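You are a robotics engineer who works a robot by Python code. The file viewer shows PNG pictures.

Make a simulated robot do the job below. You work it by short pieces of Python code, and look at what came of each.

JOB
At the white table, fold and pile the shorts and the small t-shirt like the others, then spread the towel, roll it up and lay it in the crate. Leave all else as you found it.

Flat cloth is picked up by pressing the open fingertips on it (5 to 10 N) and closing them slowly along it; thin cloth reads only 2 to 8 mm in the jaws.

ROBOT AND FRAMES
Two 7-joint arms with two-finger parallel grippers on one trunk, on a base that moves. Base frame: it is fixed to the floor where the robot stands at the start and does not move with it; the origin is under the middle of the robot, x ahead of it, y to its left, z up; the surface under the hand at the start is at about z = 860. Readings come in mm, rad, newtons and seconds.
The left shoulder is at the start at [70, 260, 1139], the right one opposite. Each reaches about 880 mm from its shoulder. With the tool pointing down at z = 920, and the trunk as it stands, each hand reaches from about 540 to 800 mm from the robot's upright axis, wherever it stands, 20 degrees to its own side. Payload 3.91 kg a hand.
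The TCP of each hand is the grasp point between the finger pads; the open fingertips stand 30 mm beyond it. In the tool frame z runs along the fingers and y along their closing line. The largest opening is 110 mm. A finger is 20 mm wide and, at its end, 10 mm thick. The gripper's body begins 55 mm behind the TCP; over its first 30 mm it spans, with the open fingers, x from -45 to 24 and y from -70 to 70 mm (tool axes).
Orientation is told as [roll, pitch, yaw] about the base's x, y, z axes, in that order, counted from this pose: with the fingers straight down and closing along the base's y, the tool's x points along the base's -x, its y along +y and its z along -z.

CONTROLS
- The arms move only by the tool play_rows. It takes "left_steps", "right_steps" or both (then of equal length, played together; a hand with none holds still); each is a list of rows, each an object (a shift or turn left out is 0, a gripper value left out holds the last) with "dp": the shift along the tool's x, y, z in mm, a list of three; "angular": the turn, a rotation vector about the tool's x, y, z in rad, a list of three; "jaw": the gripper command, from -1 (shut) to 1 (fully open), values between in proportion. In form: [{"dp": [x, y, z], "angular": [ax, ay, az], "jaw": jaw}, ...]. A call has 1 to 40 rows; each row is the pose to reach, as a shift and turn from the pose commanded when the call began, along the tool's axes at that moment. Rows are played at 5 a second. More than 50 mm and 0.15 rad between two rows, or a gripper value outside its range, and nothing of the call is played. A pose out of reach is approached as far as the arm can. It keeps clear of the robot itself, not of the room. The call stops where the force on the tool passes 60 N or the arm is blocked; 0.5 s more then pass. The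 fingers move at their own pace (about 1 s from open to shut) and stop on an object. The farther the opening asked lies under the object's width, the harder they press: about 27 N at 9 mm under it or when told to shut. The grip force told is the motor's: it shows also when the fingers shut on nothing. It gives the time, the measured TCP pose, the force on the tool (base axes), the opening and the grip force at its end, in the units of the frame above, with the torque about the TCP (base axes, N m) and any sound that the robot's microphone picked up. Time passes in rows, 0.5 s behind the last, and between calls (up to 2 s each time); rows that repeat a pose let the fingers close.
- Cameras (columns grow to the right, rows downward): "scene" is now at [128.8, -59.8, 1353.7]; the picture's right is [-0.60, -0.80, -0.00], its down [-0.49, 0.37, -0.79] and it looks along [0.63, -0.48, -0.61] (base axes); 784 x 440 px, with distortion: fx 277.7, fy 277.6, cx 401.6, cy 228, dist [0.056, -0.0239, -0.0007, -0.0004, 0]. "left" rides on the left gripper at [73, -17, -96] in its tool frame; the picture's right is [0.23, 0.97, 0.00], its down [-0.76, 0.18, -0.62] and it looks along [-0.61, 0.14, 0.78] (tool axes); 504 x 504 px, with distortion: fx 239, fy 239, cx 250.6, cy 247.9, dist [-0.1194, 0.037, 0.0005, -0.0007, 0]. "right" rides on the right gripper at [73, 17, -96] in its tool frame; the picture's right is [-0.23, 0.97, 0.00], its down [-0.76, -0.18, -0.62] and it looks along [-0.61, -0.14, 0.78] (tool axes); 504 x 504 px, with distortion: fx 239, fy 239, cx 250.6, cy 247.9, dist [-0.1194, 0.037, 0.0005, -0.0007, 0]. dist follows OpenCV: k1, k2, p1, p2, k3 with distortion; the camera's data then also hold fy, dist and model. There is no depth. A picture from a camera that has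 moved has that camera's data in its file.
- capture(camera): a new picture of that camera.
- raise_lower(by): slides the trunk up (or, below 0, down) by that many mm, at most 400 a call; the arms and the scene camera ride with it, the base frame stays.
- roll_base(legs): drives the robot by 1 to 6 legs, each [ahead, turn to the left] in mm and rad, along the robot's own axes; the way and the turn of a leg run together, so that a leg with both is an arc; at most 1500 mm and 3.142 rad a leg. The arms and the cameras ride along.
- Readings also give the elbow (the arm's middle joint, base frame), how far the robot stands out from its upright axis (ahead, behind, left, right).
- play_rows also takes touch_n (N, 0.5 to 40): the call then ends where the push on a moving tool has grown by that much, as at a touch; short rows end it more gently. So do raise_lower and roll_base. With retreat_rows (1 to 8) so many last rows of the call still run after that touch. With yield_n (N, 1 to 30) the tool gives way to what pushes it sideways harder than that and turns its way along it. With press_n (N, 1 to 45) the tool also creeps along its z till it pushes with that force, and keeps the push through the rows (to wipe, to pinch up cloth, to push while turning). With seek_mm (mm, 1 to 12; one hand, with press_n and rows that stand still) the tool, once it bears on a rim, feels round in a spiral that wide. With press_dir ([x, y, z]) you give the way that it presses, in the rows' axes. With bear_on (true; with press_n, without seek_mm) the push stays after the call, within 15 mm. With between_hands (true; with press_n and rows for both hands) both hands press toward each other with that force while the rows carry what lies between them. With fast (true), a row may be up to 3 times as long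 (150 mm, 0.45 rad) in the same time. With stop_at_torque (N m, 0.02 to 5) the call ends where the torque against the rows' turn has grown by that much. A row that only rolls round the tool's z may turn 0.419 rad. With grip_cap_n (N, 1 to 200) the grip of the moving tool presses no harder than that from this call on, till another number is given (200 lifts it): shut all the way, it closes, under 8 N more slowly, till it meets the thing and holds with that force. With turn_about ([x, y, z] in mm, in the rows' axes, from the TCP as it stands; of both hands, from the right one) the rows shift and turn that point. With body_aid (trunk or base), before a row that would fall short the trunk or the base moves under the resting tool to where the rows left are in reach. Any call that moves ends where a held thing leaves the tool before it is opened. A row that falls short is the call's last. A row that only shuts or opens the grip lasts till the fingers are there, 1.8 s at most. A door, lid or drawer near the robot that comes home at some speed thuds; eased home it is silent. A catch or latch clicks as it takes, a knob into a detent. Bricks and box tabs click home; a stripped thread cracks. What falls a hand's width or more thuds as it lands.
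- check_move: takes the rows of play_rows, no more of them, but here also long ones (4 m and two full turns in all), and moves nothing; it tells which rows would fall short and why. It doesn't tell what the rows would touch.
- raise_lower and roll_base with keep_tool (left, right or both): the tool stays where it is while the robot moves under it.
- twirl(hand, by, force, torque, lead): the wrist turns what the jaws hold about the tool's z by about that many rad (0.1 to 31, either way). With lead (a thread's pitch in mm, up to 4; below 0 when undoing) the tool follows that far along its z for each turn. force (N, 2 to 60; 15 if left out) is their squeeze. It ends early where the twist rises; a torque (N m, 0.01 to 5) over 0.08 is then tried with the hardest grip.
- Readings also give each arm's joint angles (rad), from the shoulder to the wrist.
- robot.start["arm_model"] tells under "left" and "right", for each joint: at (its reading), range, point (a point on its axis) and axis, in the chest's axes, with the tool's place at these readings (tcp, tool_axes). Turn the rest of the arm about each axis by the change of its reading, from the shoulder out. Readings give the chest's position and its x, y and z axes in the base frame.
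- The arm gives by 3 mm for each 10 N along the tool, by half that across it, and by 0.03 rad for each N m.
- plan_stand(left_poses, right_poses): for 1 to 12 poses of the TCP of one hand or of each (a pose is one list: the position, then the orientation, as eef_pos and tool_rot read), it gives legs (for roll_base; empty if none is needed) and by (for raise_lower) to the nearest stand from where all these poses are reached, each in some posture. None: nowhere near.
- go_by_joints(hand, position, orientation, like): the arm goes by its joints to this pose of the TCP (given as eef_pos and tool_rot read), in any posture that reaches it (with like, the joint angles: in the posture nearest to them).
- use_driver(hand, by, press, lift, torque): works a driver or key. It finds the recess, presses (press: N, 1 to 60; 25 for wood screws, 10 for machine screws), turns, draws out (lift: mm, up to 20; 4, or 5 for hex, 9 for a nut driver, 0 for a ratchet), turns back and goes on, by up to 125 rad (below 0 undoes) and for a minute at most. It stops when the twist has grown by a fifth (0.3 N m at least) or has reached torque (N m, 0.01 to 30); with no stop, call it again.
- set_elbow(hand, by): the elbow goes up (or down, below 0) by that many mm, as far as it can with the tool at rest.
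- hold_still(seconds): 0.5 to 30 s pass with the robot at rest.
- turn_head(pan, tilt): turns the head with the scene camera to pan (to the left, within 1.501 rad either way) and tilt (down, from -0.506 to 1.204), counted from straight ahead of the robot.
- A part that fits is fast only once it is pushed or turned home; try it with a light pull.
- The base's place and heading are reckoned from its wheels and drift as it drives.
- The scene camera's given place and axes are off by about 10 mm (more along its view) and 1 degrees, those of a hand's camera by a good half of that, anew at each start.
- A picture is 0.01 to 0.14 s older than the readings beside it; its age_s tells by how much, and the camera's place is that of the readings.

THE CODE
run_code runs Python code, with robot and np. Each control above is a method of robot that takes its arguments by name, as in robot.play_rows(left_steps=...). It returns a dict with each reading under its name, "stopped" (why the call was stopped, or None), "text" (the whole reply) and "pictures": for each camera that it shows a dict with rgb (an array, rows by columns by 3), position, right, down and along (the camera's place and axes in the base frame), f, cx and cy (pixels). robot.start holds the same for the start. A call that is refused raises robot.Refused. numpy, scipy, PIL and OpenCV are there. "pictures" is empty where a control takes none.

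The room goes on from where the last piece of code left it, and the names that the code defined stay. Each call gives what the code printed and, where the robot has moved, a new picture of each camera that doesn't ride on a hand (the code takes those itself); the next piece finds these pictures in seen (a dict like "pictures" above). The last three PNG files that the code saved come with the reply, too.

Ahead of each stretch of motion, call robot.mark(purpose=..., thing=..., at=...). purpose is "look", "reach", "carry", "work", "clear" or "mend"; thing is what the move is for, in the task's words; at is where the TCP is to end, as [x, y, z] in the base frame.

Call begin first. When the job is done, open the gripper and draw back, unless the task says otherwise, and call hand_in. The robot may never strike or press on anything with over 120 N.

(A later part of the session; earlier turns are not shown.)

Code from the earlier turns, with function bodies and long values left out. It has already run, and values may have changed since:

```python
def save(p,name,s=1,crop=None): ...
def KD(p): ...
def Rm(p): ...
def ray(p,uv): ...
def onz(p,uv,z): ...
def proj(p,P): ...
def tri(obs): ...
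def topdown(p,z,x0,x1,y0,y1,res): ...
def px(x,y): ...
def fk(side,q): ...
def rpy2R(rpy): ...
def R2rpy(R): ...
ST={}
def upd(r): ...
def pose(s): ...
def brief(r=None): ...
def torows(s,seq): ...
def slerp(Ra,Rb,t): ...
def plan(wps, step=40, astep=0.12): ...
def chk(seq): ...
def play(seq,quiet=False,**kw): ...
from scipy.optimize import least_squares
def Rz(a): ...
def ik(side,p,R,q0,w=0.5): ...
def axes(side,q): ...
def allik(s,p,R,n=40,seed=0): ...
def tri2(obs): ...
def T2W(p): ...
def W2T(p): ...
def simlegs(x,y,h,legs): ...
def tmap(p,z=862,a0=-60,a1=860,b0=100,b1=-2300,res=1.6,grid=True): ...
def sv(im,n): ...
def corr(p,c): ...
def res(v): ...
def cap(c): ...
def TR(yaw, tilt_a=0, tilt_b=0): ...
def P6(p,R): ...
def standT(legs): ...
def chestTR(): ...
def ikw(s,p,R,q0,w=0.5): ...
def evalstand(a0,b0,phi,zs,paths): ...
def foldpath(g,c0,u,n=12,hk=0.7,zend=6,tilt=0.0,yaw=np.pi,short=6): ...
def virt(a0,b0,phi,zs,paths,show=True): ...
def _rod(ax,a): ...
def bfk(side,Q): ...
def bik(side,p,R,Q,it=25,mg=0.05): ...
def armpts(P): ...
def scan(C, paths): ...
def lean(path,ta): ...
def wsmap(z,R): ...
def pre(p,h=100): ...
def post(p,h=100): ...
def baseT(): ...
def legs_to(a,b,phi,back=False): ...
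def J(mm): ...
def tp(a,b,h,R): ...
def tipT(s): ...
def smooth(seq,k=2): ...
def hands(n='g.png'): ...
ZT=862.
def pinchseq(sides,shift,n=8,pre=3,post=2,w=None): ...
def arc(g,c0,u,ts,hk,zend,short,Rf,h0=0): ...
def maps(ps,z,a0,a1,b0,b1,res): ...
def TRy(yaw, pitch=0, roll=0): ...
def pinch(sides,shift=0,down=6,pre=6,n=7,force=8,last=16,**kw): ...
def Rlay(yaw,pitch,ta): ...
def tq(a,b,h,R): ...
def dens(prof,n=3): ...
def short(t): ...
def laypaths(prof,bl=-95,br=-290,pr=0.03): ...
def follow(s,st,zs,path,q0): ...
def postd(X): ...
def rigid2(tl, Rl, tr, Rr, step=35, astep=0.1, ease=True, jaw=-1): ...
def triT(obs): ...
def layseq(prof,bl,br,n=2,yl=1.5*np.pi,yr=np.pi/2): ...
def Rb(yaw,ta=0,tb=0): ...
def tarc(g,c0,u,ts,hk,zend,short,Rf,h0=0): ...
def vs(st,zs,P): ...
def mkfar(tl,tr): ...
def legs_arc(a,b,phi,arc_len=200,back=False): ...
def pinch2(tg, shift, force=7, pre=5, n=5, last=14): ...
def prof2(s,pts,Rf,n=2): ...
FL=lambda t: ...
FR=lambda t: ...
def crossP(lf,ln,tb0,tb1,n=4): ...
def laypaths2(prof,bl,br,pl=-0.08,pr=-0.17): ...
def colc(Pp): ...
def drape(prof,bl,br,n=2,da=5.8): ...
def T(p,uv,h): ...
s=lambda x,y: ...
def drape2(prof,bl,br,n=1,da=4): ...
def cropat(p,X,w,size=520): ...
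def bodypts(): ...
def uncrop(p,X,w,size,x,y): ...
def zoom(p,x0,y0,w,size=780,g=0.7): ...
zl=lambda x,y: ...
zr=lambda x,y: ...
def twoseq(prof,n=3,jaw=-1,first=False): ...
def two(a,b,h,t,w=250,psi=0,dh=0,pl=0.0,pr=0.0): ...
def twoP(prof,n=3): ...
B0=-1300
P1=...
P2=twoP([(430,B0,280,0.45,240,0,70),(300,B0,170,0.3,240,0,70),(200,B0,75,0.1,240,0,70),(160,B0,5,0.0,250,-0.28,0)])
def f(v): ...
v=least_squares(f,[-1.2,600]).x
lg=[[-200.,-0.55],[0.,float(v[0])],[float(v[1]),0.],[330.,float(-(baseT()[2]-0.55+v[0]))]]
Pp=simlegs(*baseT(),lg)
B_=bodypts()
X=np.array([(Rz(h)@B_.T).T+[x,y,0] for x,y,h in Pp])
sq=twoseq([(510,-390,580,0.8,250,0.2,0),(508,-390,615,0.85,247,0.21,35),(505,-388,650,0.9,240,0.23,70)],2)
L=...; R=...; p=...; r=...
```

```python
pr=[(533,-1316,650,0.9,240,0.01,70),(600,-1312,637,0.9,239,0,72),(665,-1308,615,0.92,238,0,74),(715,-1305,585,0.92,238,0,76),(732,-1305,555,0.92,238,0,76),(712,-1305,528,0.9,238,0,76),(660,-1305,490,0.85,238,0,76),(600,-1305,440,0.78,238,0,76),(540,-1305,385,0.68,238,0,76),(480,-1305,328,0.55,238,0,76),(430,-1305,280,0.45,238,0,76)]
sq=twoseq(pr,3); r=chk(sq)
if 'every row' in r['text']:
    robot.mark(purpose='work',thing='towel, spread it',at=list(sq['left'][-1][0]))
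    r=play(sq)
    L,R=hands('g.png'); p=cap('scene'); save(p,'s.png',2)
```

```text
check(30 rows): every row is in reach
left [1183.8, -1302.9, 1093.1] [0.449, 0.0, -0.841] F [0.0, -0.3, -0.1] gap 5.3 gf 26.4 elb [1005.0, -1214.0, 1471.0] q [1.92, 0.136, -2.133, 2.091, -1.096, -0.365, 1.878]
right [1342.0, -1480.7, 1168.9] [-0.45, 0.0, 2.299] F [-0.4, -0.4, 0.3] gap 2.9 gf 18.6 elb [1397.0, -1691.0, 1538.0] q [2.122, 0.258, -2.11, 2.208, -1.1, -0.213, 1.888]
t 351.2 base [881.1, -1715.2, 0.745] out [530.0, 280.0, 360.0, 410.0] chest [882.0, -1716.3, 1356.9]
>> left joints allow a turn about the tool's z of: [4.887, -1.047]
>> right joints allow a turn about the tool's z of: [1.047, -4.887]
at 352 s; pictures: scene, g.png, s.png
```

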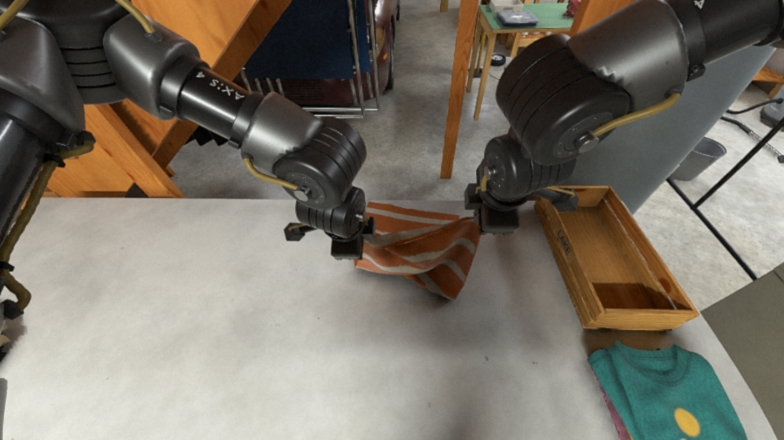

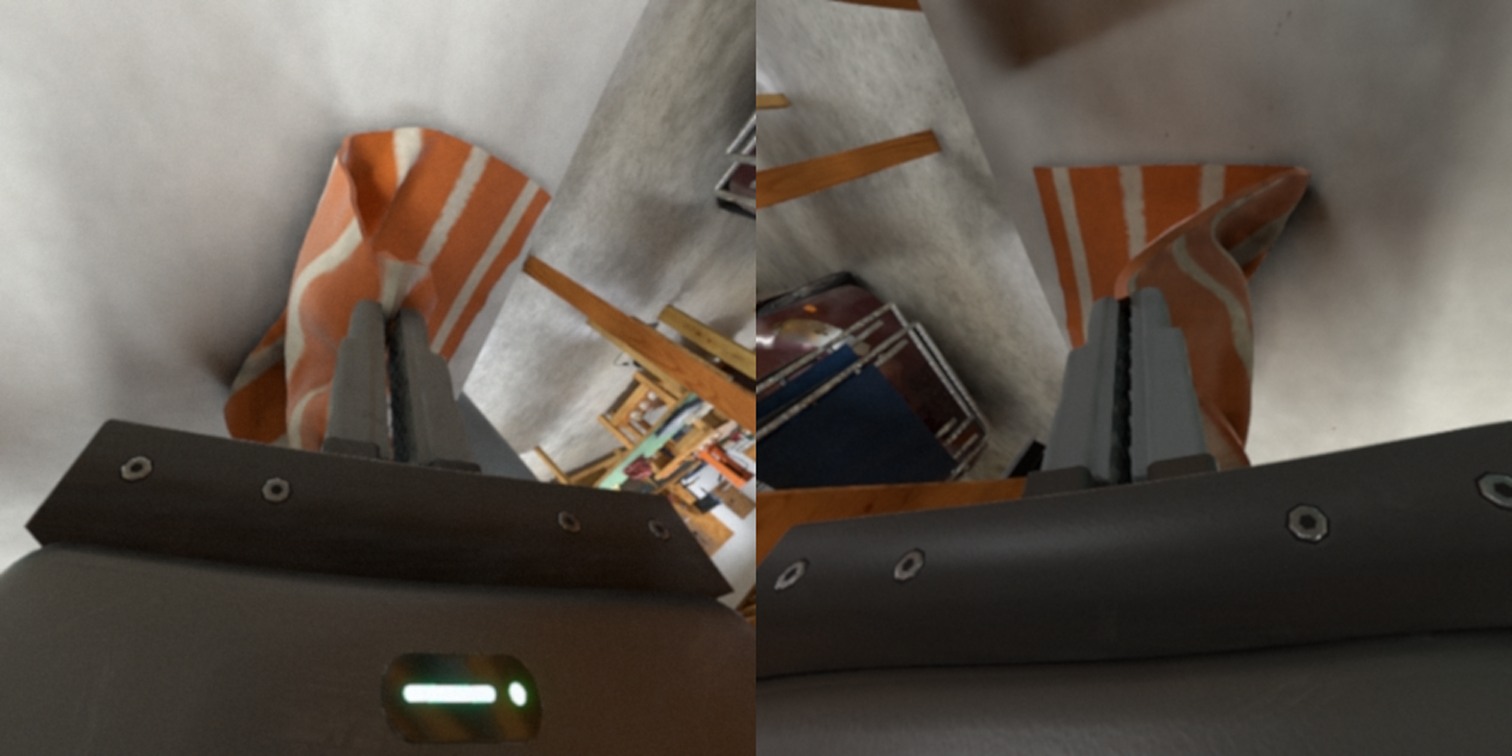

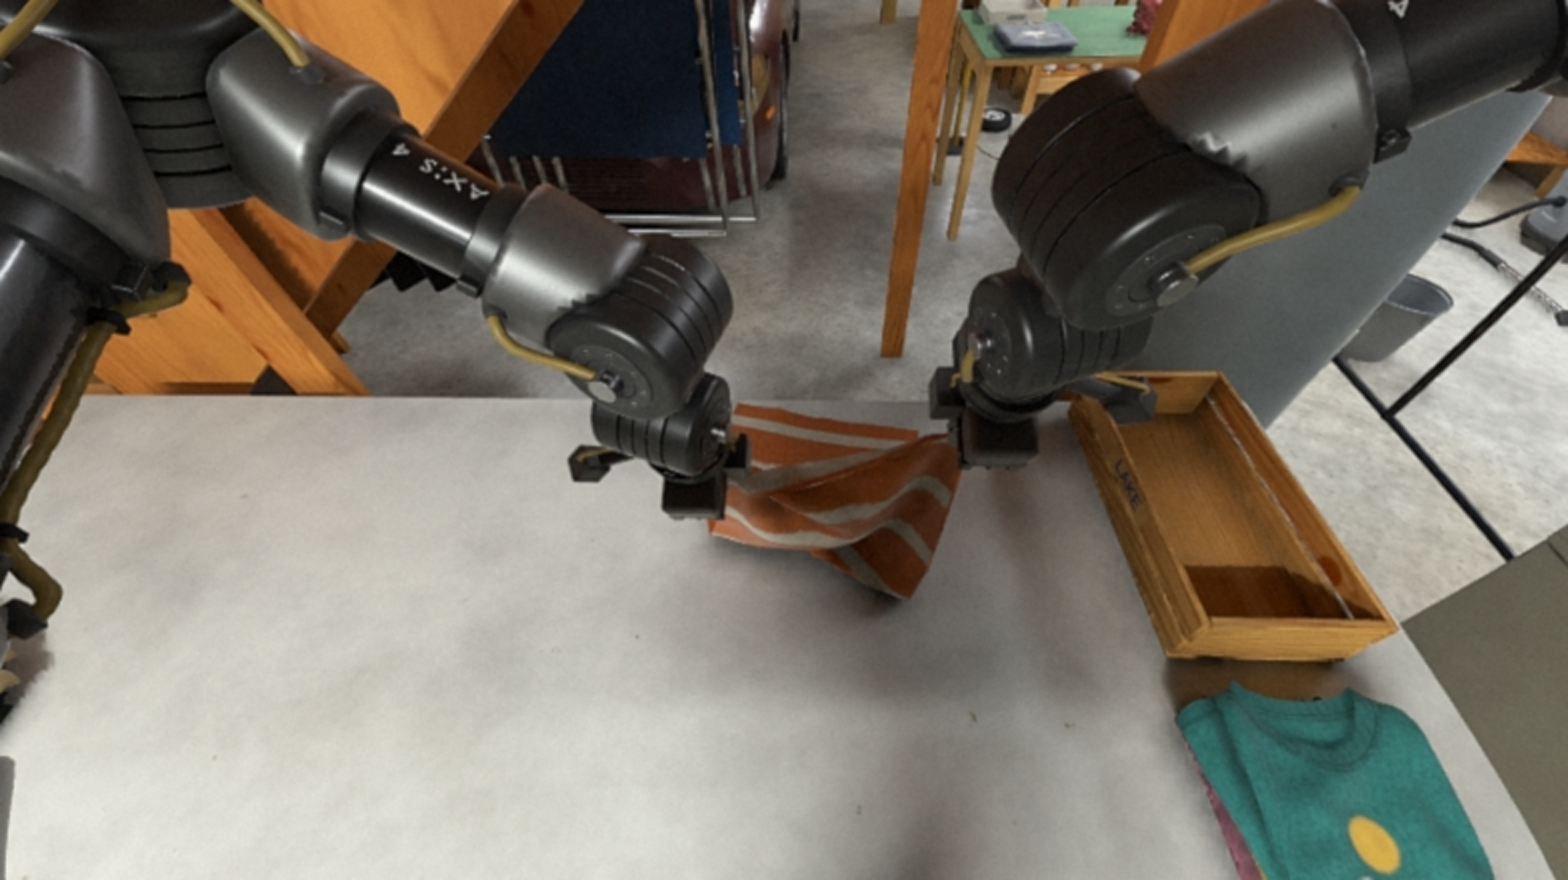

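```python
robot.mark(purpose='work',thing='towel, spread it',at=list(T2W([210,-1190,ZT+35])))
r=upd(robot.roll_base(legs=[[-180.,0.]])); print(r['stopped'],baseT(),tipT('left'),tipT('right'),ST['left_finger_gap'],ST['right_finger_gap'])
def pair(wl,wr,n=3,jaw=-1):
    # rows: (a,b,h,tilt,psi)
    seq={}
    for s,w,y in (('left',wl,1.5*np.pi),('right',wr,np.pi/2)):
        seq[s]=[]
        for row in dens(w,n)[1:]:
            a,b,h,t,psi=row[:5]; A=Rz(psi)@Rlay(y,0,t); j=jaw if len(row)<6 else (-1 if row[5]<=2 else J(row[5]))
            seq[s].append((tp(a,b,h,A),A,j))
    return seq
l0=tipT('left'); r0=tipT('right')
sq=pair([(*l0,0.45,0),(235,-1188,135,0.35,-0.05),(220,-1186,70,0.25,-0.1),(212,-1185,35,0.15,-0.15)],[(*r0,0.45,0),(205,-1425,200,0.35,-0.05),(160,-1422,110,0.25,-0.1),(130,-1421,35,0.15,-0.15)],3)
r=chk(sq)
if 'every row' in r['text']:
    r=play(sq)
    L,R=hands('g.png'); p=cap('scene'); save(p,'s.png',4,(270,140,540,380))
```

```text
None [ -263.76 -1299.93     0.02] [  249.32 -1191.86   203.67] [  249.7  -1429.64   279.69] 5.3 2.9
check(9 rows): every row is in reach
left [1024.1, -1439.9, 927.2] [0.148, -0.002, -0.995] F [-0.1, -0.2, 0.2] gap 5.1 gf 26.9 elb [870.0, -1314.0, 1328.0] q [1.541, 0.183, -2.19, 1.785, -0.934, -0.298, 1.388]
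right [1120.1, -1670.3, 927.2] [-0.15, -0.004, 2.145] F [-0.5, -0.1, 0.1] gap 2.9 gf 18.6 elb [1279.0, -1757.0, 1315.0] q [1.508, 0.168, -2.211, 2.068, -1.073, -0.487, 2.018]
t 356.8 base [747.5, -1839.9, 0.742] out [520.0, 280.0, 370.0, 380.0] chest [748.6, -1839.6, 1357.0]
>> left joints allow a turn about the tool's z of: [4.538, -1.745]
>> right joints allow a turn about the tool's z of: [1.047, -5.061]
at 357 s; pictures: scene, g.png, s.png
```

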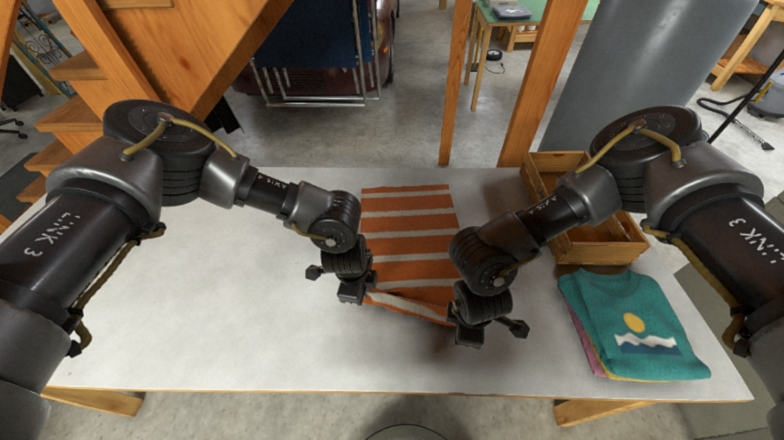

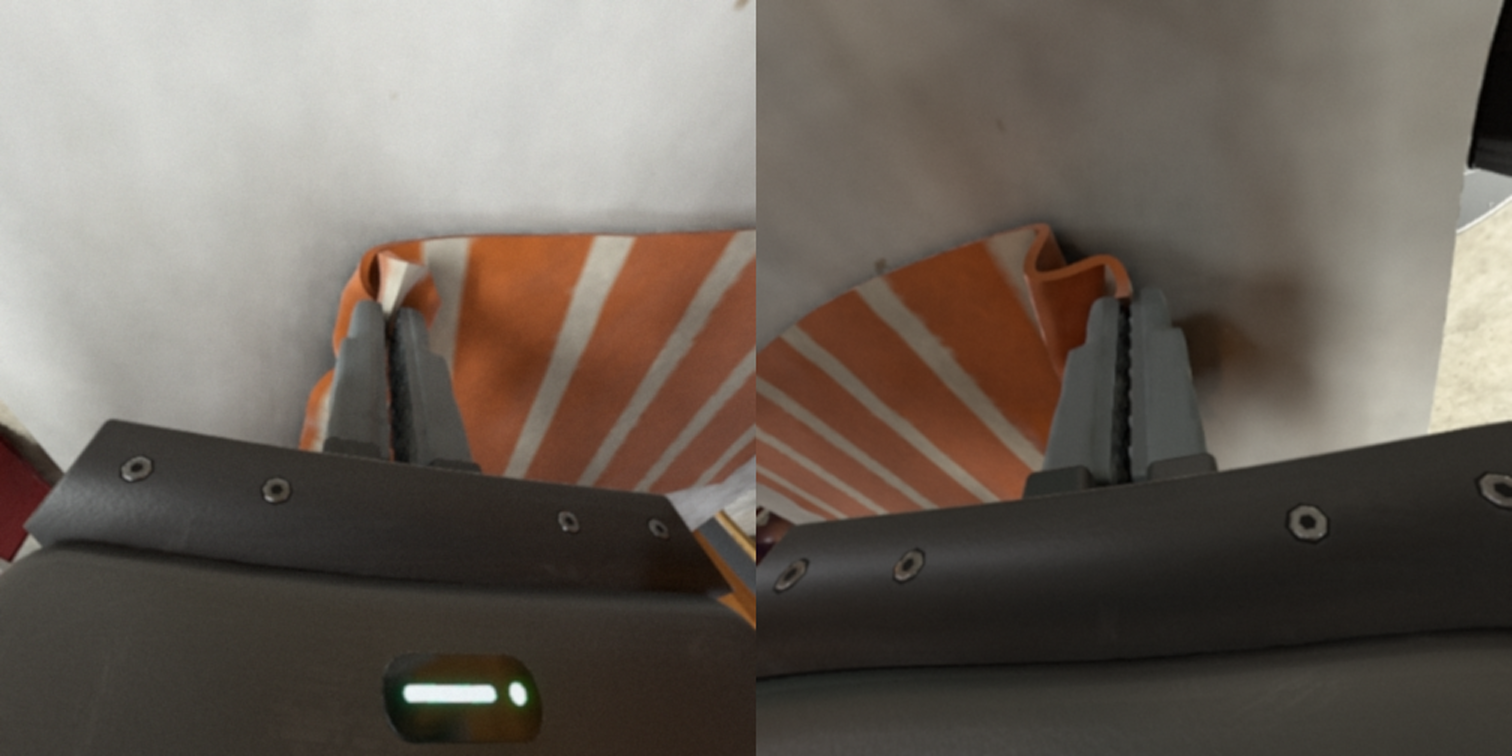

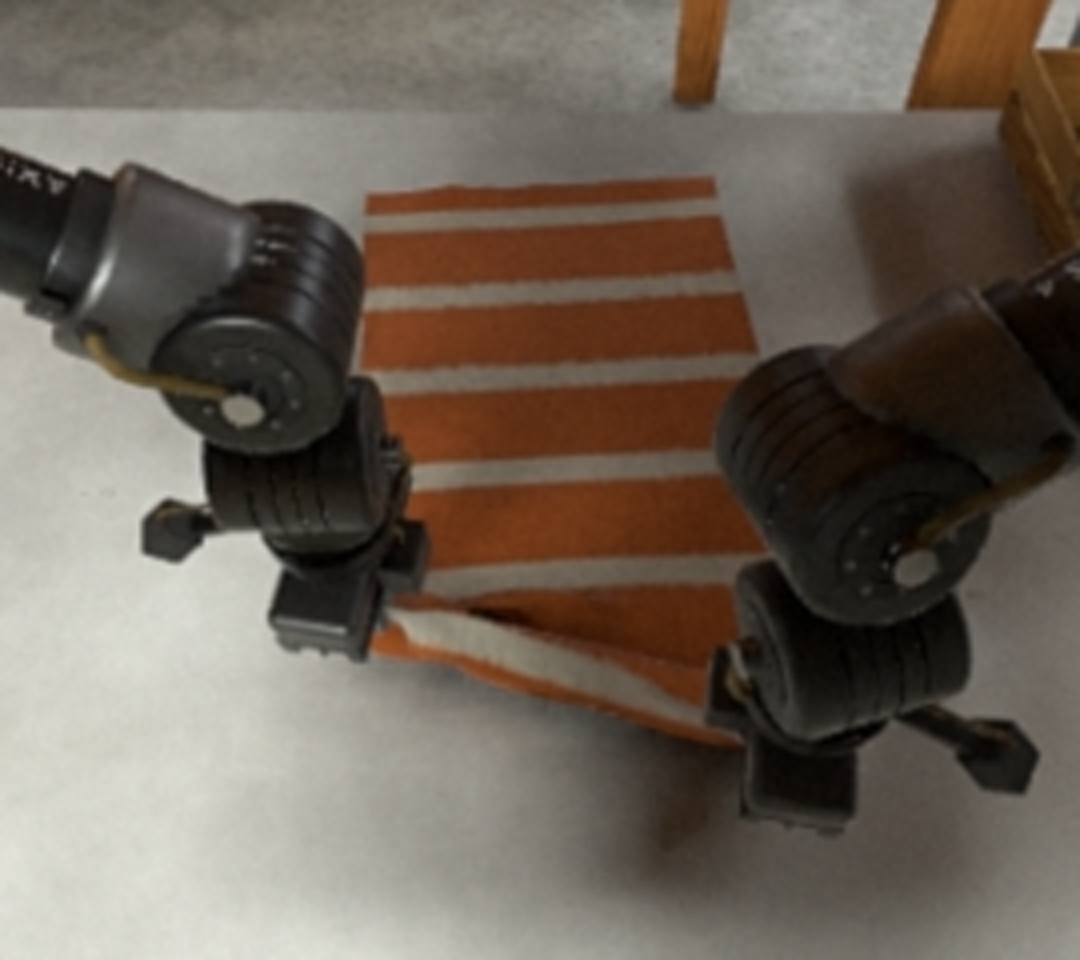

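```python
sv(np.hstack([zoom(L,180,140,160,g=0.6),zoom(R,140,130,160,g=0.6)]),'z.png')
sv(tmap(p,ZT+3,0,760,-1000,-1700,0.8),'m.png')
```

```text
at 357 s; pictures: z.png, m.png
```

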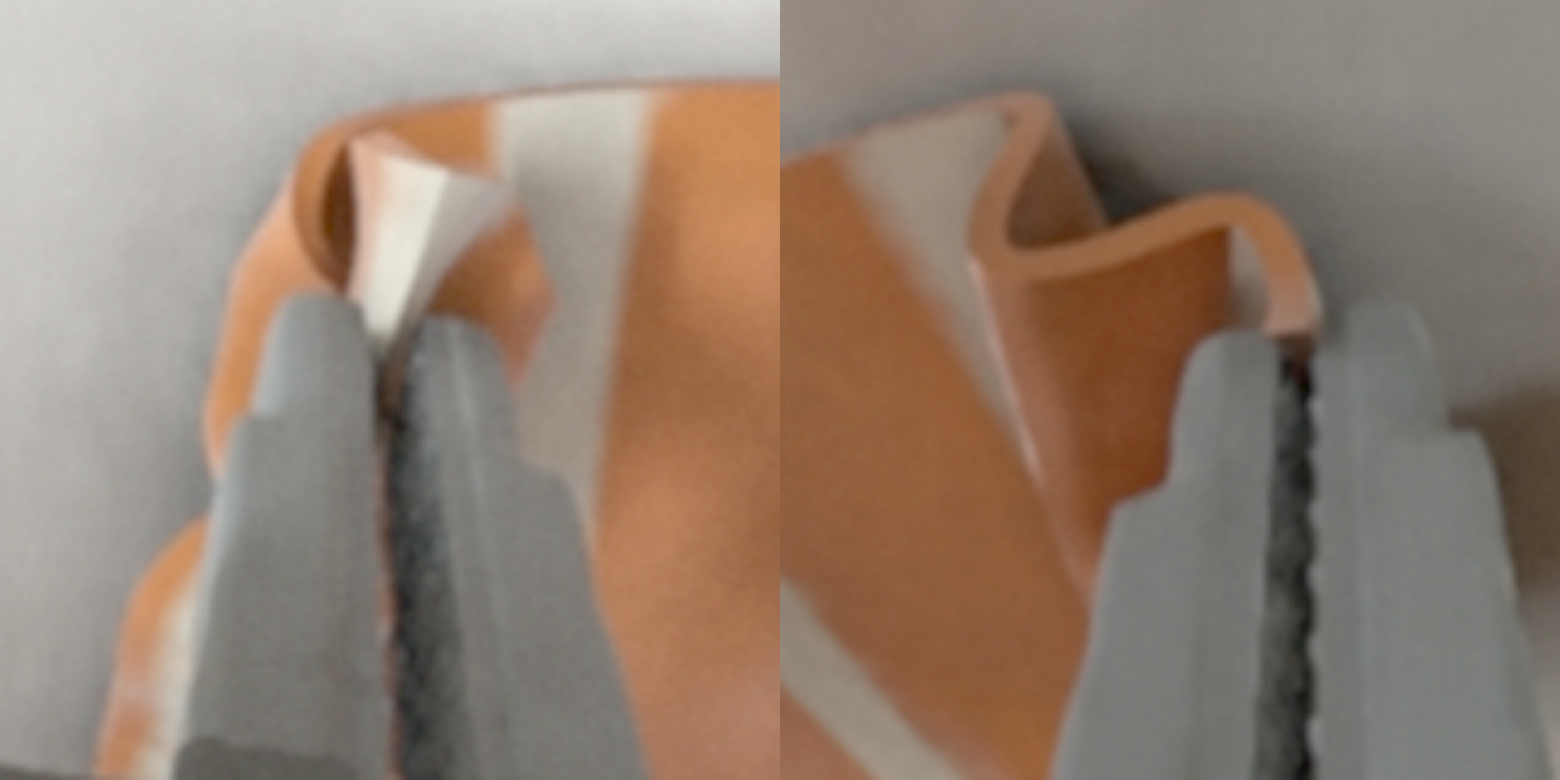

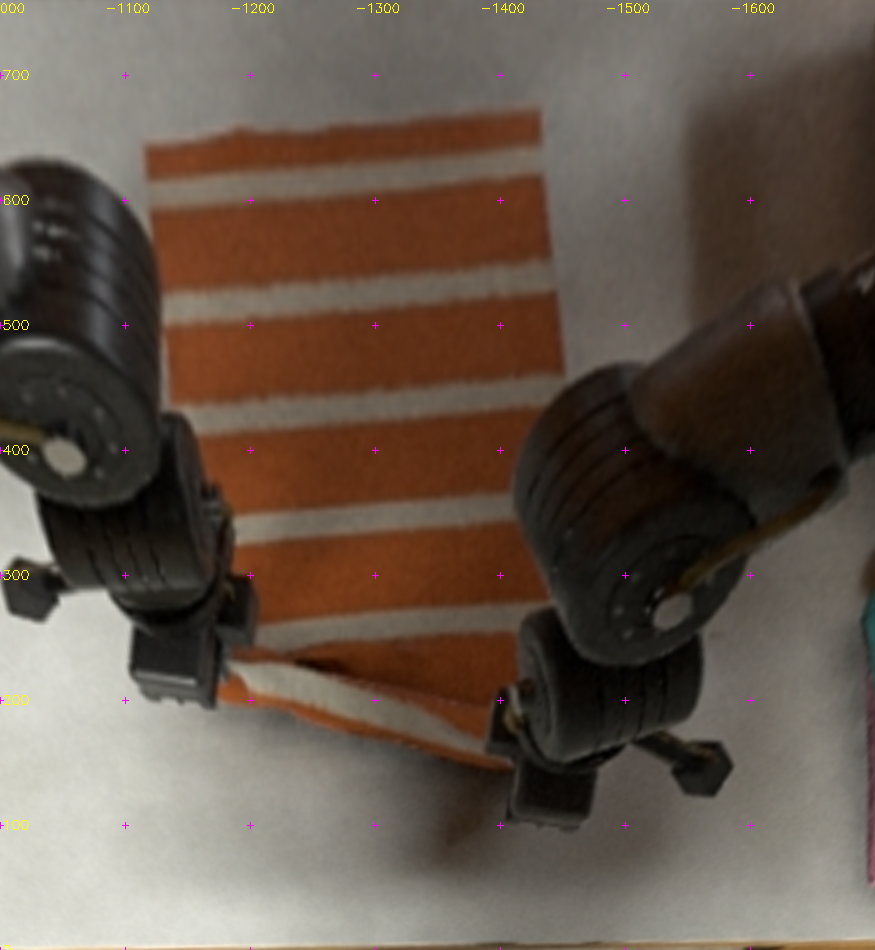

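```python
l0=tipT('left'); r0=tipT('right')
sq=pair([(*l0,0.15,-0.15,0),(185,-1198,24,0.2,-0.1,0),(163,-1206,14,0.25,-0.05,0),(160,-1206,14,0.25,-0.05,18),(155,-1206,18,0.25,-0.05,40),(135,-1203,45,0.15,0,40)],
        [(*r0,0.15,-0.15,0),(115,-1437,24,0.2,-0.1,0),(100,-1448,16,0.25,-0.05,0),(100,-1448,16,0.25,-0.05,0),(100,-1448,16,0.25,-0.05,0),(100,-1448,16,0.25,-0.05,0)],2)
r=chk(sq)
if 'every row' in r['text']:
    robot.mark(purpose='work',thing='towel, spread it',at=list(sq['left'][-1][0]))
    r=play(sq)
    L,R=hands('g.png'); p=cap('scene'); save(p,'s.png',4,(270,140,540,380))
```

```text
check(10 rows): every row is in reach
left [979.9, -1504.0, 937.3] [0.154, 0.002, -0.843] F [0.1, -0.2, 0.4] gap 40.3 gf 0.2 elb [894.0, -1337.0, 1321.0] q [1.52, 0.098, -2.164, 2.014, -1.086, -0.438, 1.85]
right [1114.0, -1712.7, 907.2] [-0.248, 0.009, 2.25] F [-0.5, -0.3, 0.2] gap 2.9 gf 17.8 elb [1277.0, -1766.0, 1275.0] q [1.403, 0.18, -2.258, 2.176, -1.178, -0.75, 2.059]
t 359.7 base [747.5, -1839.9, 0.742] out [520.0, 280.0, 350.0, 380.0] chest [748.9, -1839.6, 1357.5]
>> left joints allow a turn about the tool's z of: [4.887, -1.222]
>> right joints allow a turn about the tool's z of: [0.873, -5.061]
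at 360 s; pictures: scene, g.png, s.png
```

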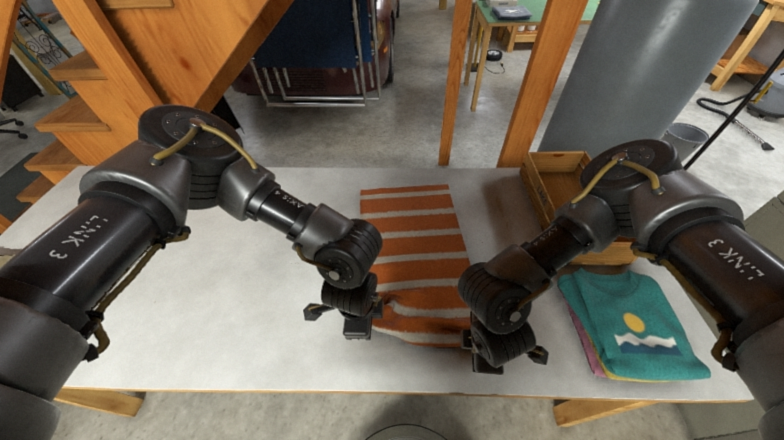

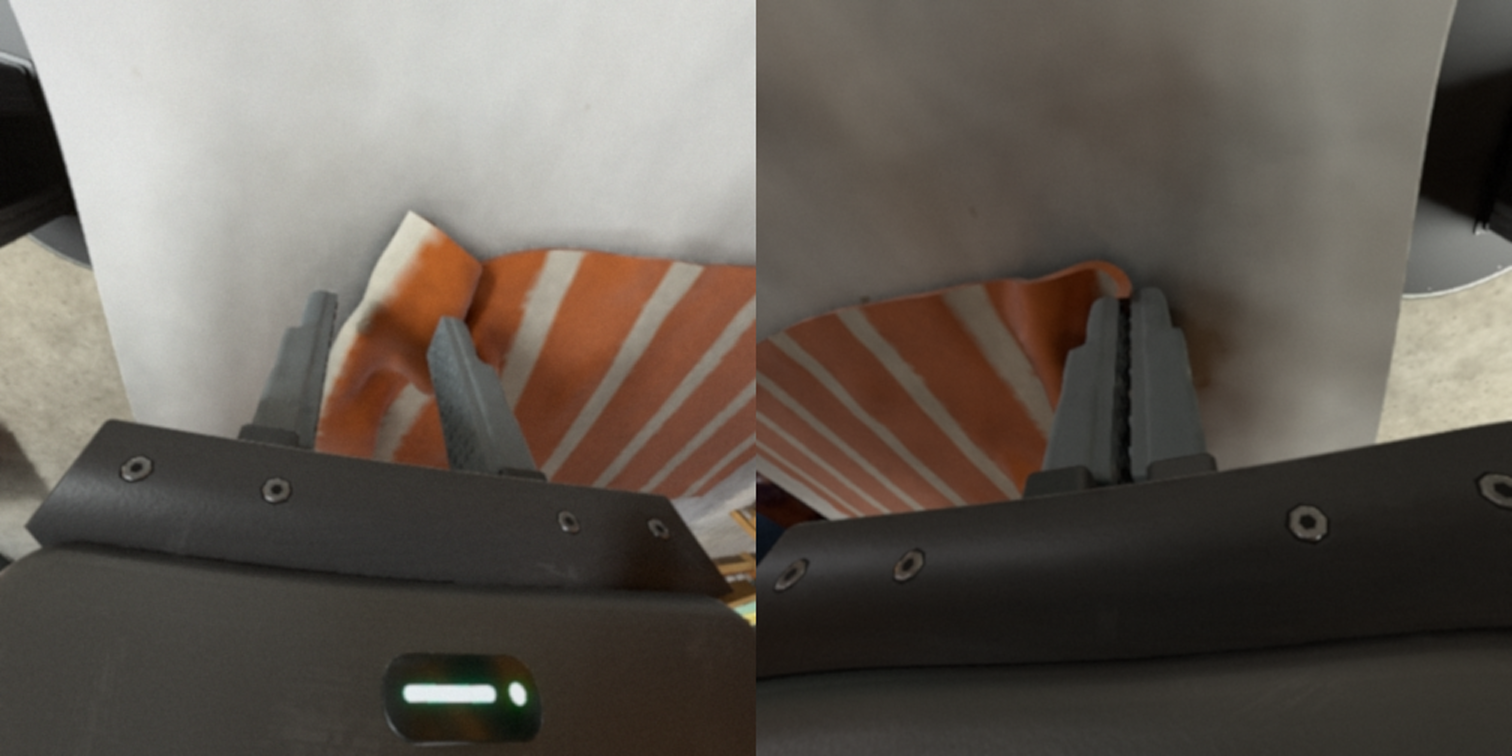

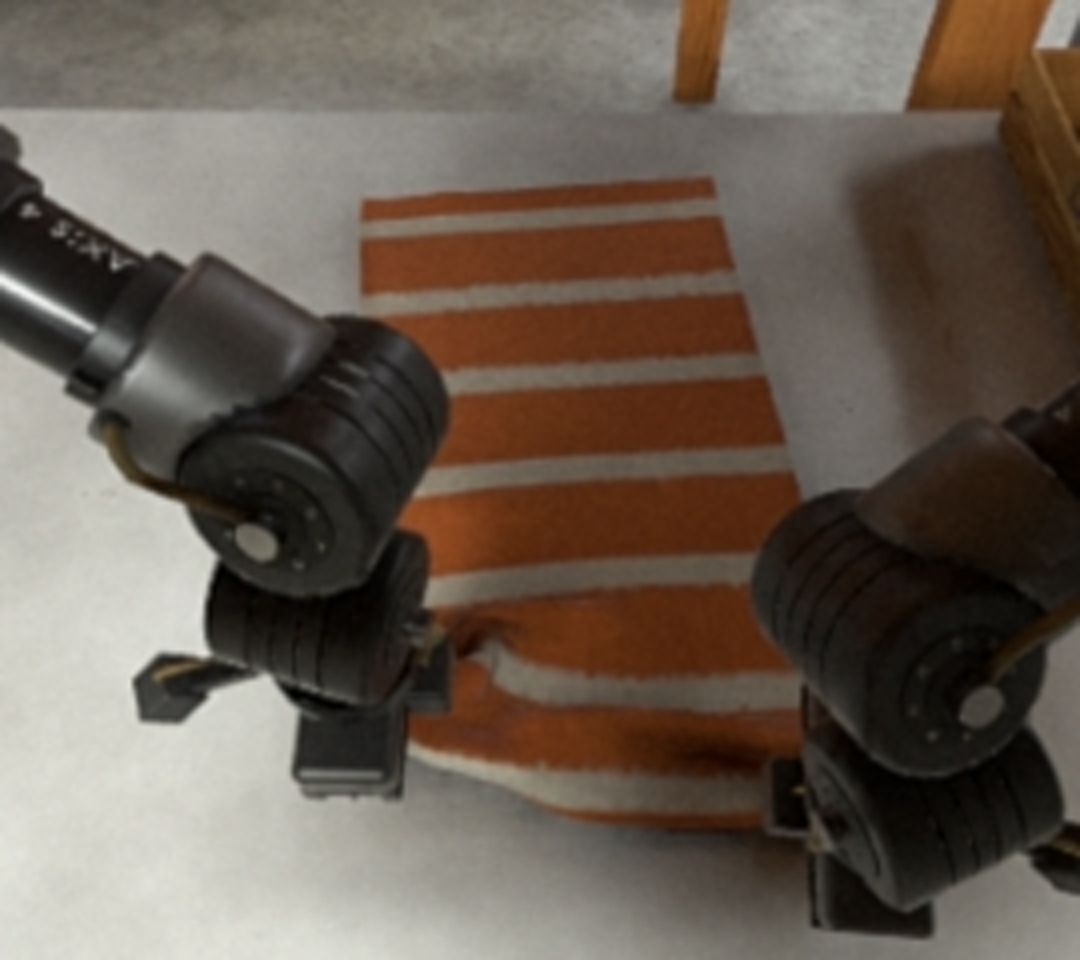

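```python
sv(np.hstack([zoom(L,190,125,190,g=0.7),zoom(p,360,270,100,g=0.8)]),'z.png')
for h in (3,8,14): print(h,T(L,np.array([(410,212),(385,250),(365,290),(345,325),(328,360),(483,265),(468,310),(445,240)])/1.5,h).tolist())
print(T(L,np.array([(565,251),(520,255),(490,262)])/1.5,3).tolist())
sv(tmap(p,ZT+5,30,330,-1100,-1500,0.35),'m.png')
```

```text
3 [[152.0, -1167.0], [145.0, -1188.0], [139.0, -1211.0], [133.0, -1234.0], [127.0, -1259.0], [200.0, -1186.0], [202.0, -1214.0], [174.0, -1177.0]]
8 [[150.0, -1166.0], [143.0, -1186.0], [138.0, -1208.0], [132.0, -1231.0], [126.0, -1255.0], [197.0, -1184.0], [199.0, -1211.0], [171.0, -1175.0]]
14 [[148.0, -1165.0], [142.0, -1184.0], [137.0, -1205.0], [131.0, -1227.0], [125.0, -1251.0], [193.0, -1182.0], [195.0, -1208.0], [169.0, -1174.0]]
[[245.0, -1168.0], [219.0, -1176.0], [203.0, -1183.0]]
at 360 s; pictures: z.png, m.png
```

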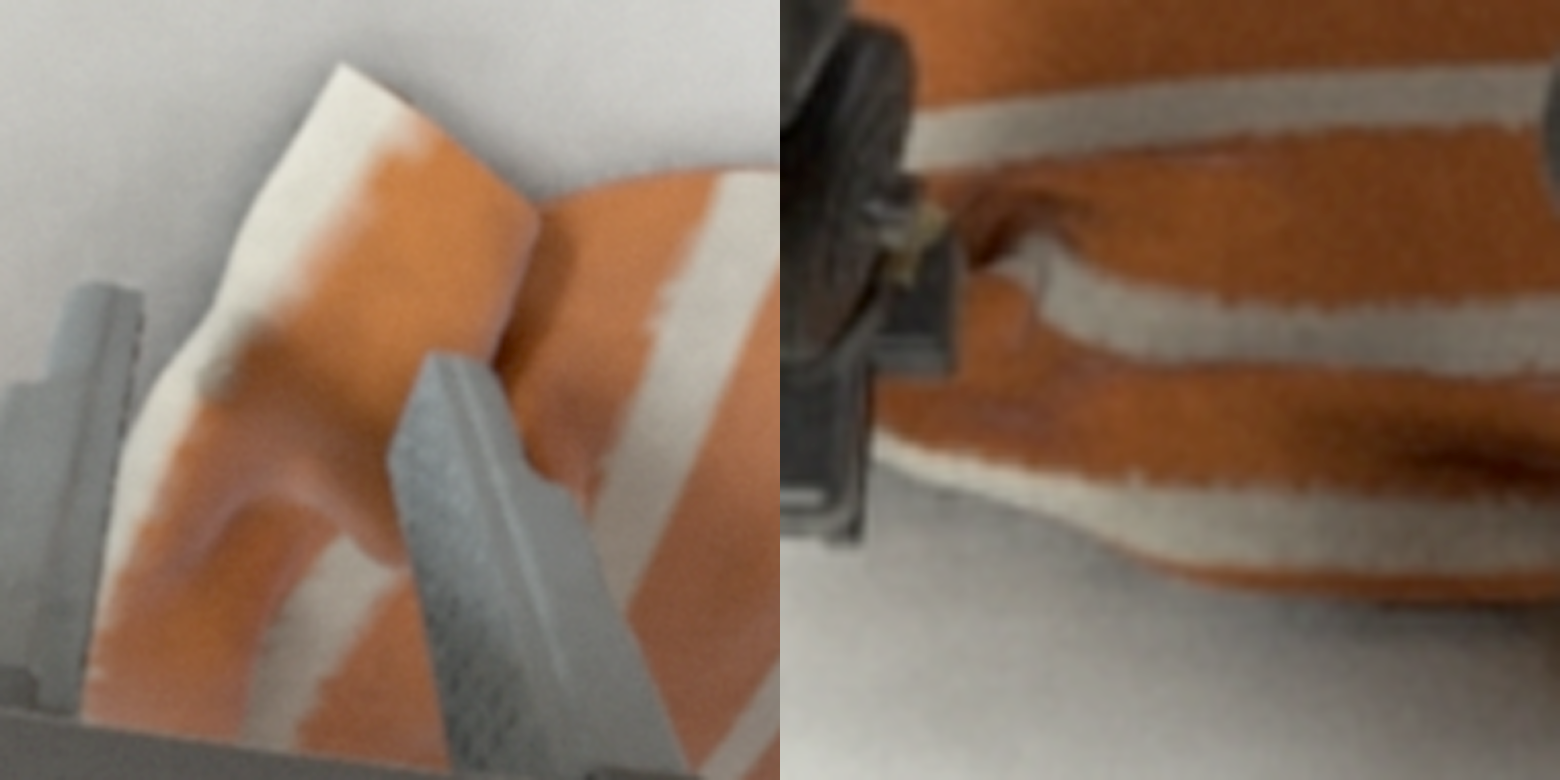

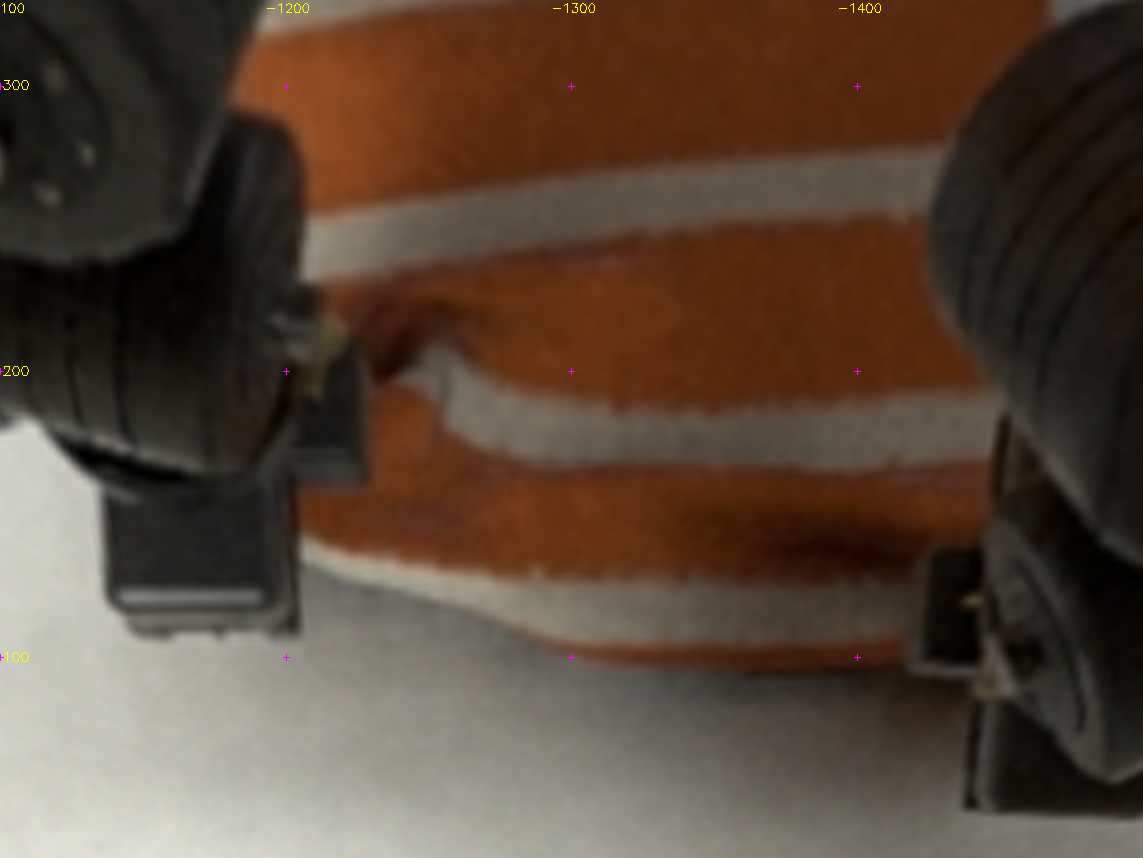

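```python
RL=TR(1.5*np.pi-0.15,0.03); gl=(154,-1178)
seq=plan({'left':[(tp(150,-1182,30,RL),RL,J(34)),(tp(*gl,10,RL),RL,J(34))]},step=[14,10])
r=chk(seq)
if 'every row' in r['text']:
    robot.mark(purpose='mend',thing='towel, pleat at the left corner',at=list(seq['left'][-1][0]))
    r=play(seq,quiet=True)
    La=cap('left')
    r=pinch2({'left':(*gl,6)},0,force=6,pre=2,n=4,last=14)
    print(tipT('left'))
    L=cap('left')
    sv(np.hstack([zoom(La,170,125,190,g=0.7),zoom(L,170,125,190,g=0.7)]),'z.png')
```

```text
check(6 rows): every row is in reach
left [980.3, -1470.6, 894.9] [0.031, 0.0, -0.998] F [-1.6, 0.8, 8.9] gap 6.8 gf 6.2 elb [865.0, -1315.0, 1295.0] q [1.45, 0.19, -2.189, 1.817, -0.963, -0.293, 1.408]
right [1113.7, -1713.2, 907.3] [-0.25, 0.007, 2.25] F [-0.5, -0.6, 0.0] gap 2.9 gf 18.1 elb [1277.0, -1766.0, 1275.0] q [1.403, 0.18, -2.258, 2.176, -1.178, -0.75, 2.059]
t 369.4 base [747.5, -1839.9, 0.742] out [520.0, 280.0, 380.0, 380.0] chest [748.5, -1840.2, 1357.5]
>> left joints allow a turn about the tool's z of: [4.538, -1.745]
[  154.45 -1178.1      2.91]
at 369 s; pictures: scene, z.png
```

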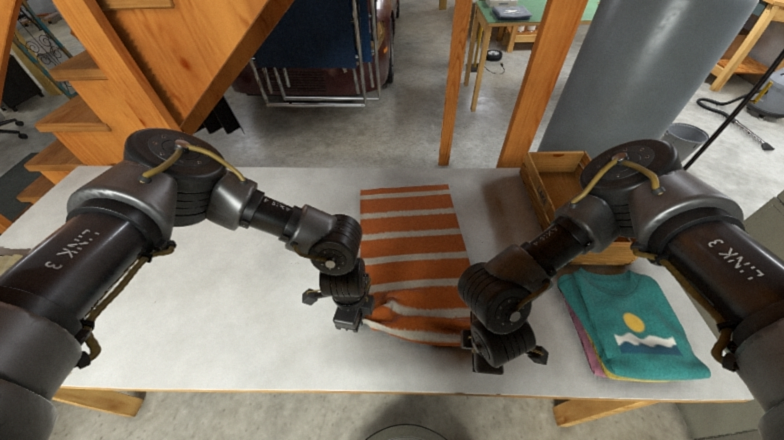

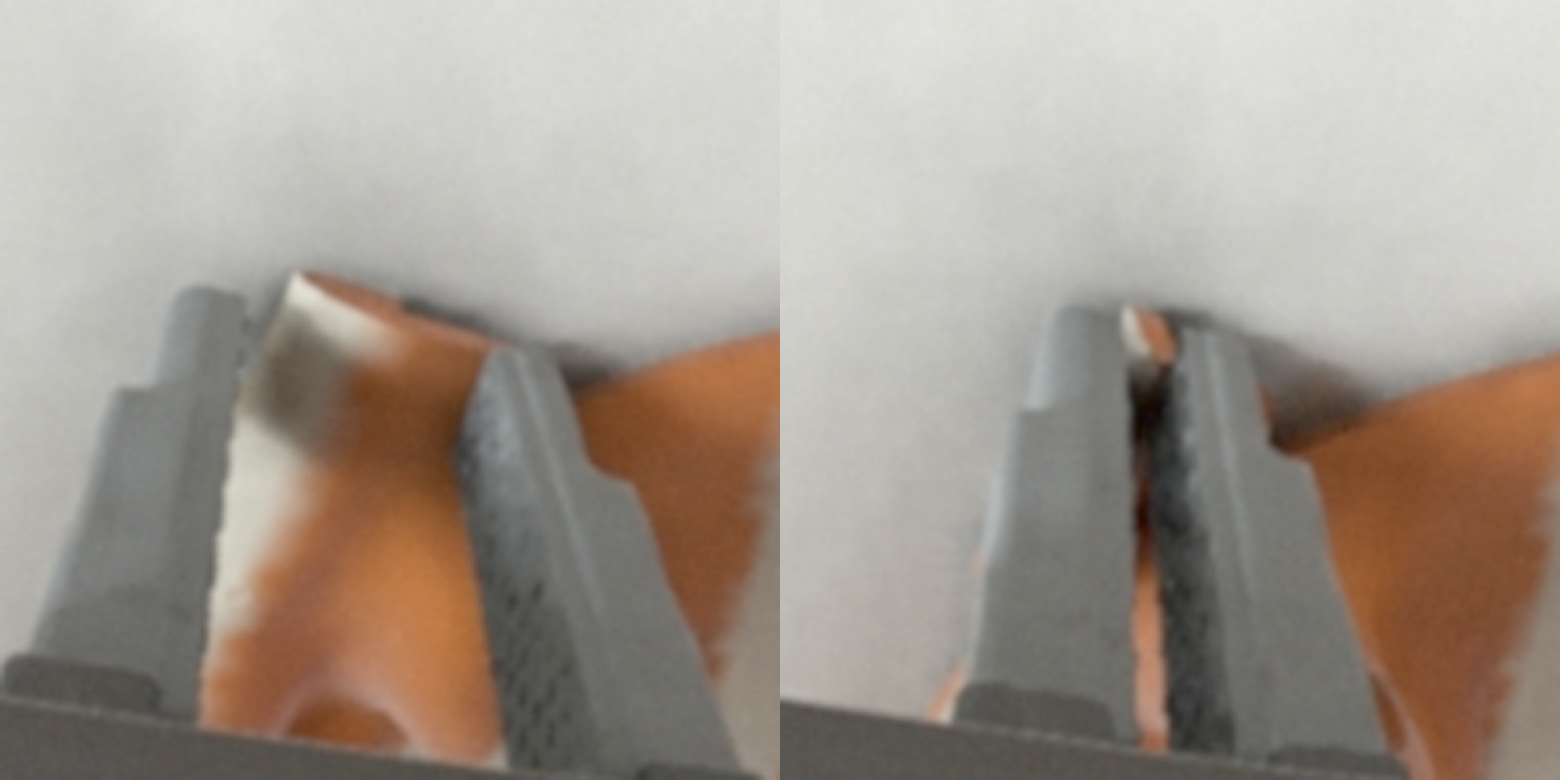

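```python
l0=tipT('left'); r0=tipT('right')
sq=pair([(*l0,0.03,-0.15),(148,-1178,22,0.05,-0.1),(120,-1178,30,0.1,0),(98,-1180,26,0.1,0.08),(88,-1181,24,0.1,0.09)],
        [(*r0,0.25,-0.05),(100,-1448,20,0.22,-0.03),(102,-1458,25,0.15,0.02),(103,-1466,26,0.1,0.07),(103,-1470,24,0.1,0.09)],2)
r=chk(sq)
if 'every row' in r['text']:
    robot.mark(purpose='work',thing='towel, spread it',at=list(sq['left'][-1][0]))
    r=play(sq)
    L,R=hands('g.png'); p=cap('scene'); save(p,'s.png',4,(270,160,560,400))
```

```text
check(8 rows): every row is in reach
left [931.5, -1519.1, 913.7] [0.098, 0.003, -0.752] F [0.9, -1.0, 0.1] gap 6.6 gf 5.3 elb [883.0, -1332.0, 1290.0] q [1.443, 0.126, -2.19, 2.094, -1.108, -0.503, 1.991]
right [1134.9, -1724.0, 915.6] [-0.101, -0.007, 2.386] F [-1.2, 0.8, -0.1] gap 2.6 gf 18.6 elb [1314.0, -1821.0, 1293.0] q [1.445, 0.36, -2.199, 2.157, -1.047, -0.557, 1.644]
t 371.4 base [747.5, -1839.9, 0.742] out [520.0, 280.0, 360.0, 440.0] chest [749.4, -1840.0, 1356.0]
>> left joints allow a turn about the tool's z of: [5.061, -1.047]
>> right joints allow a turn about the tool's z of: [1.396, -4.712]
at 371 s; pictures: scene, g.png, s.png
```

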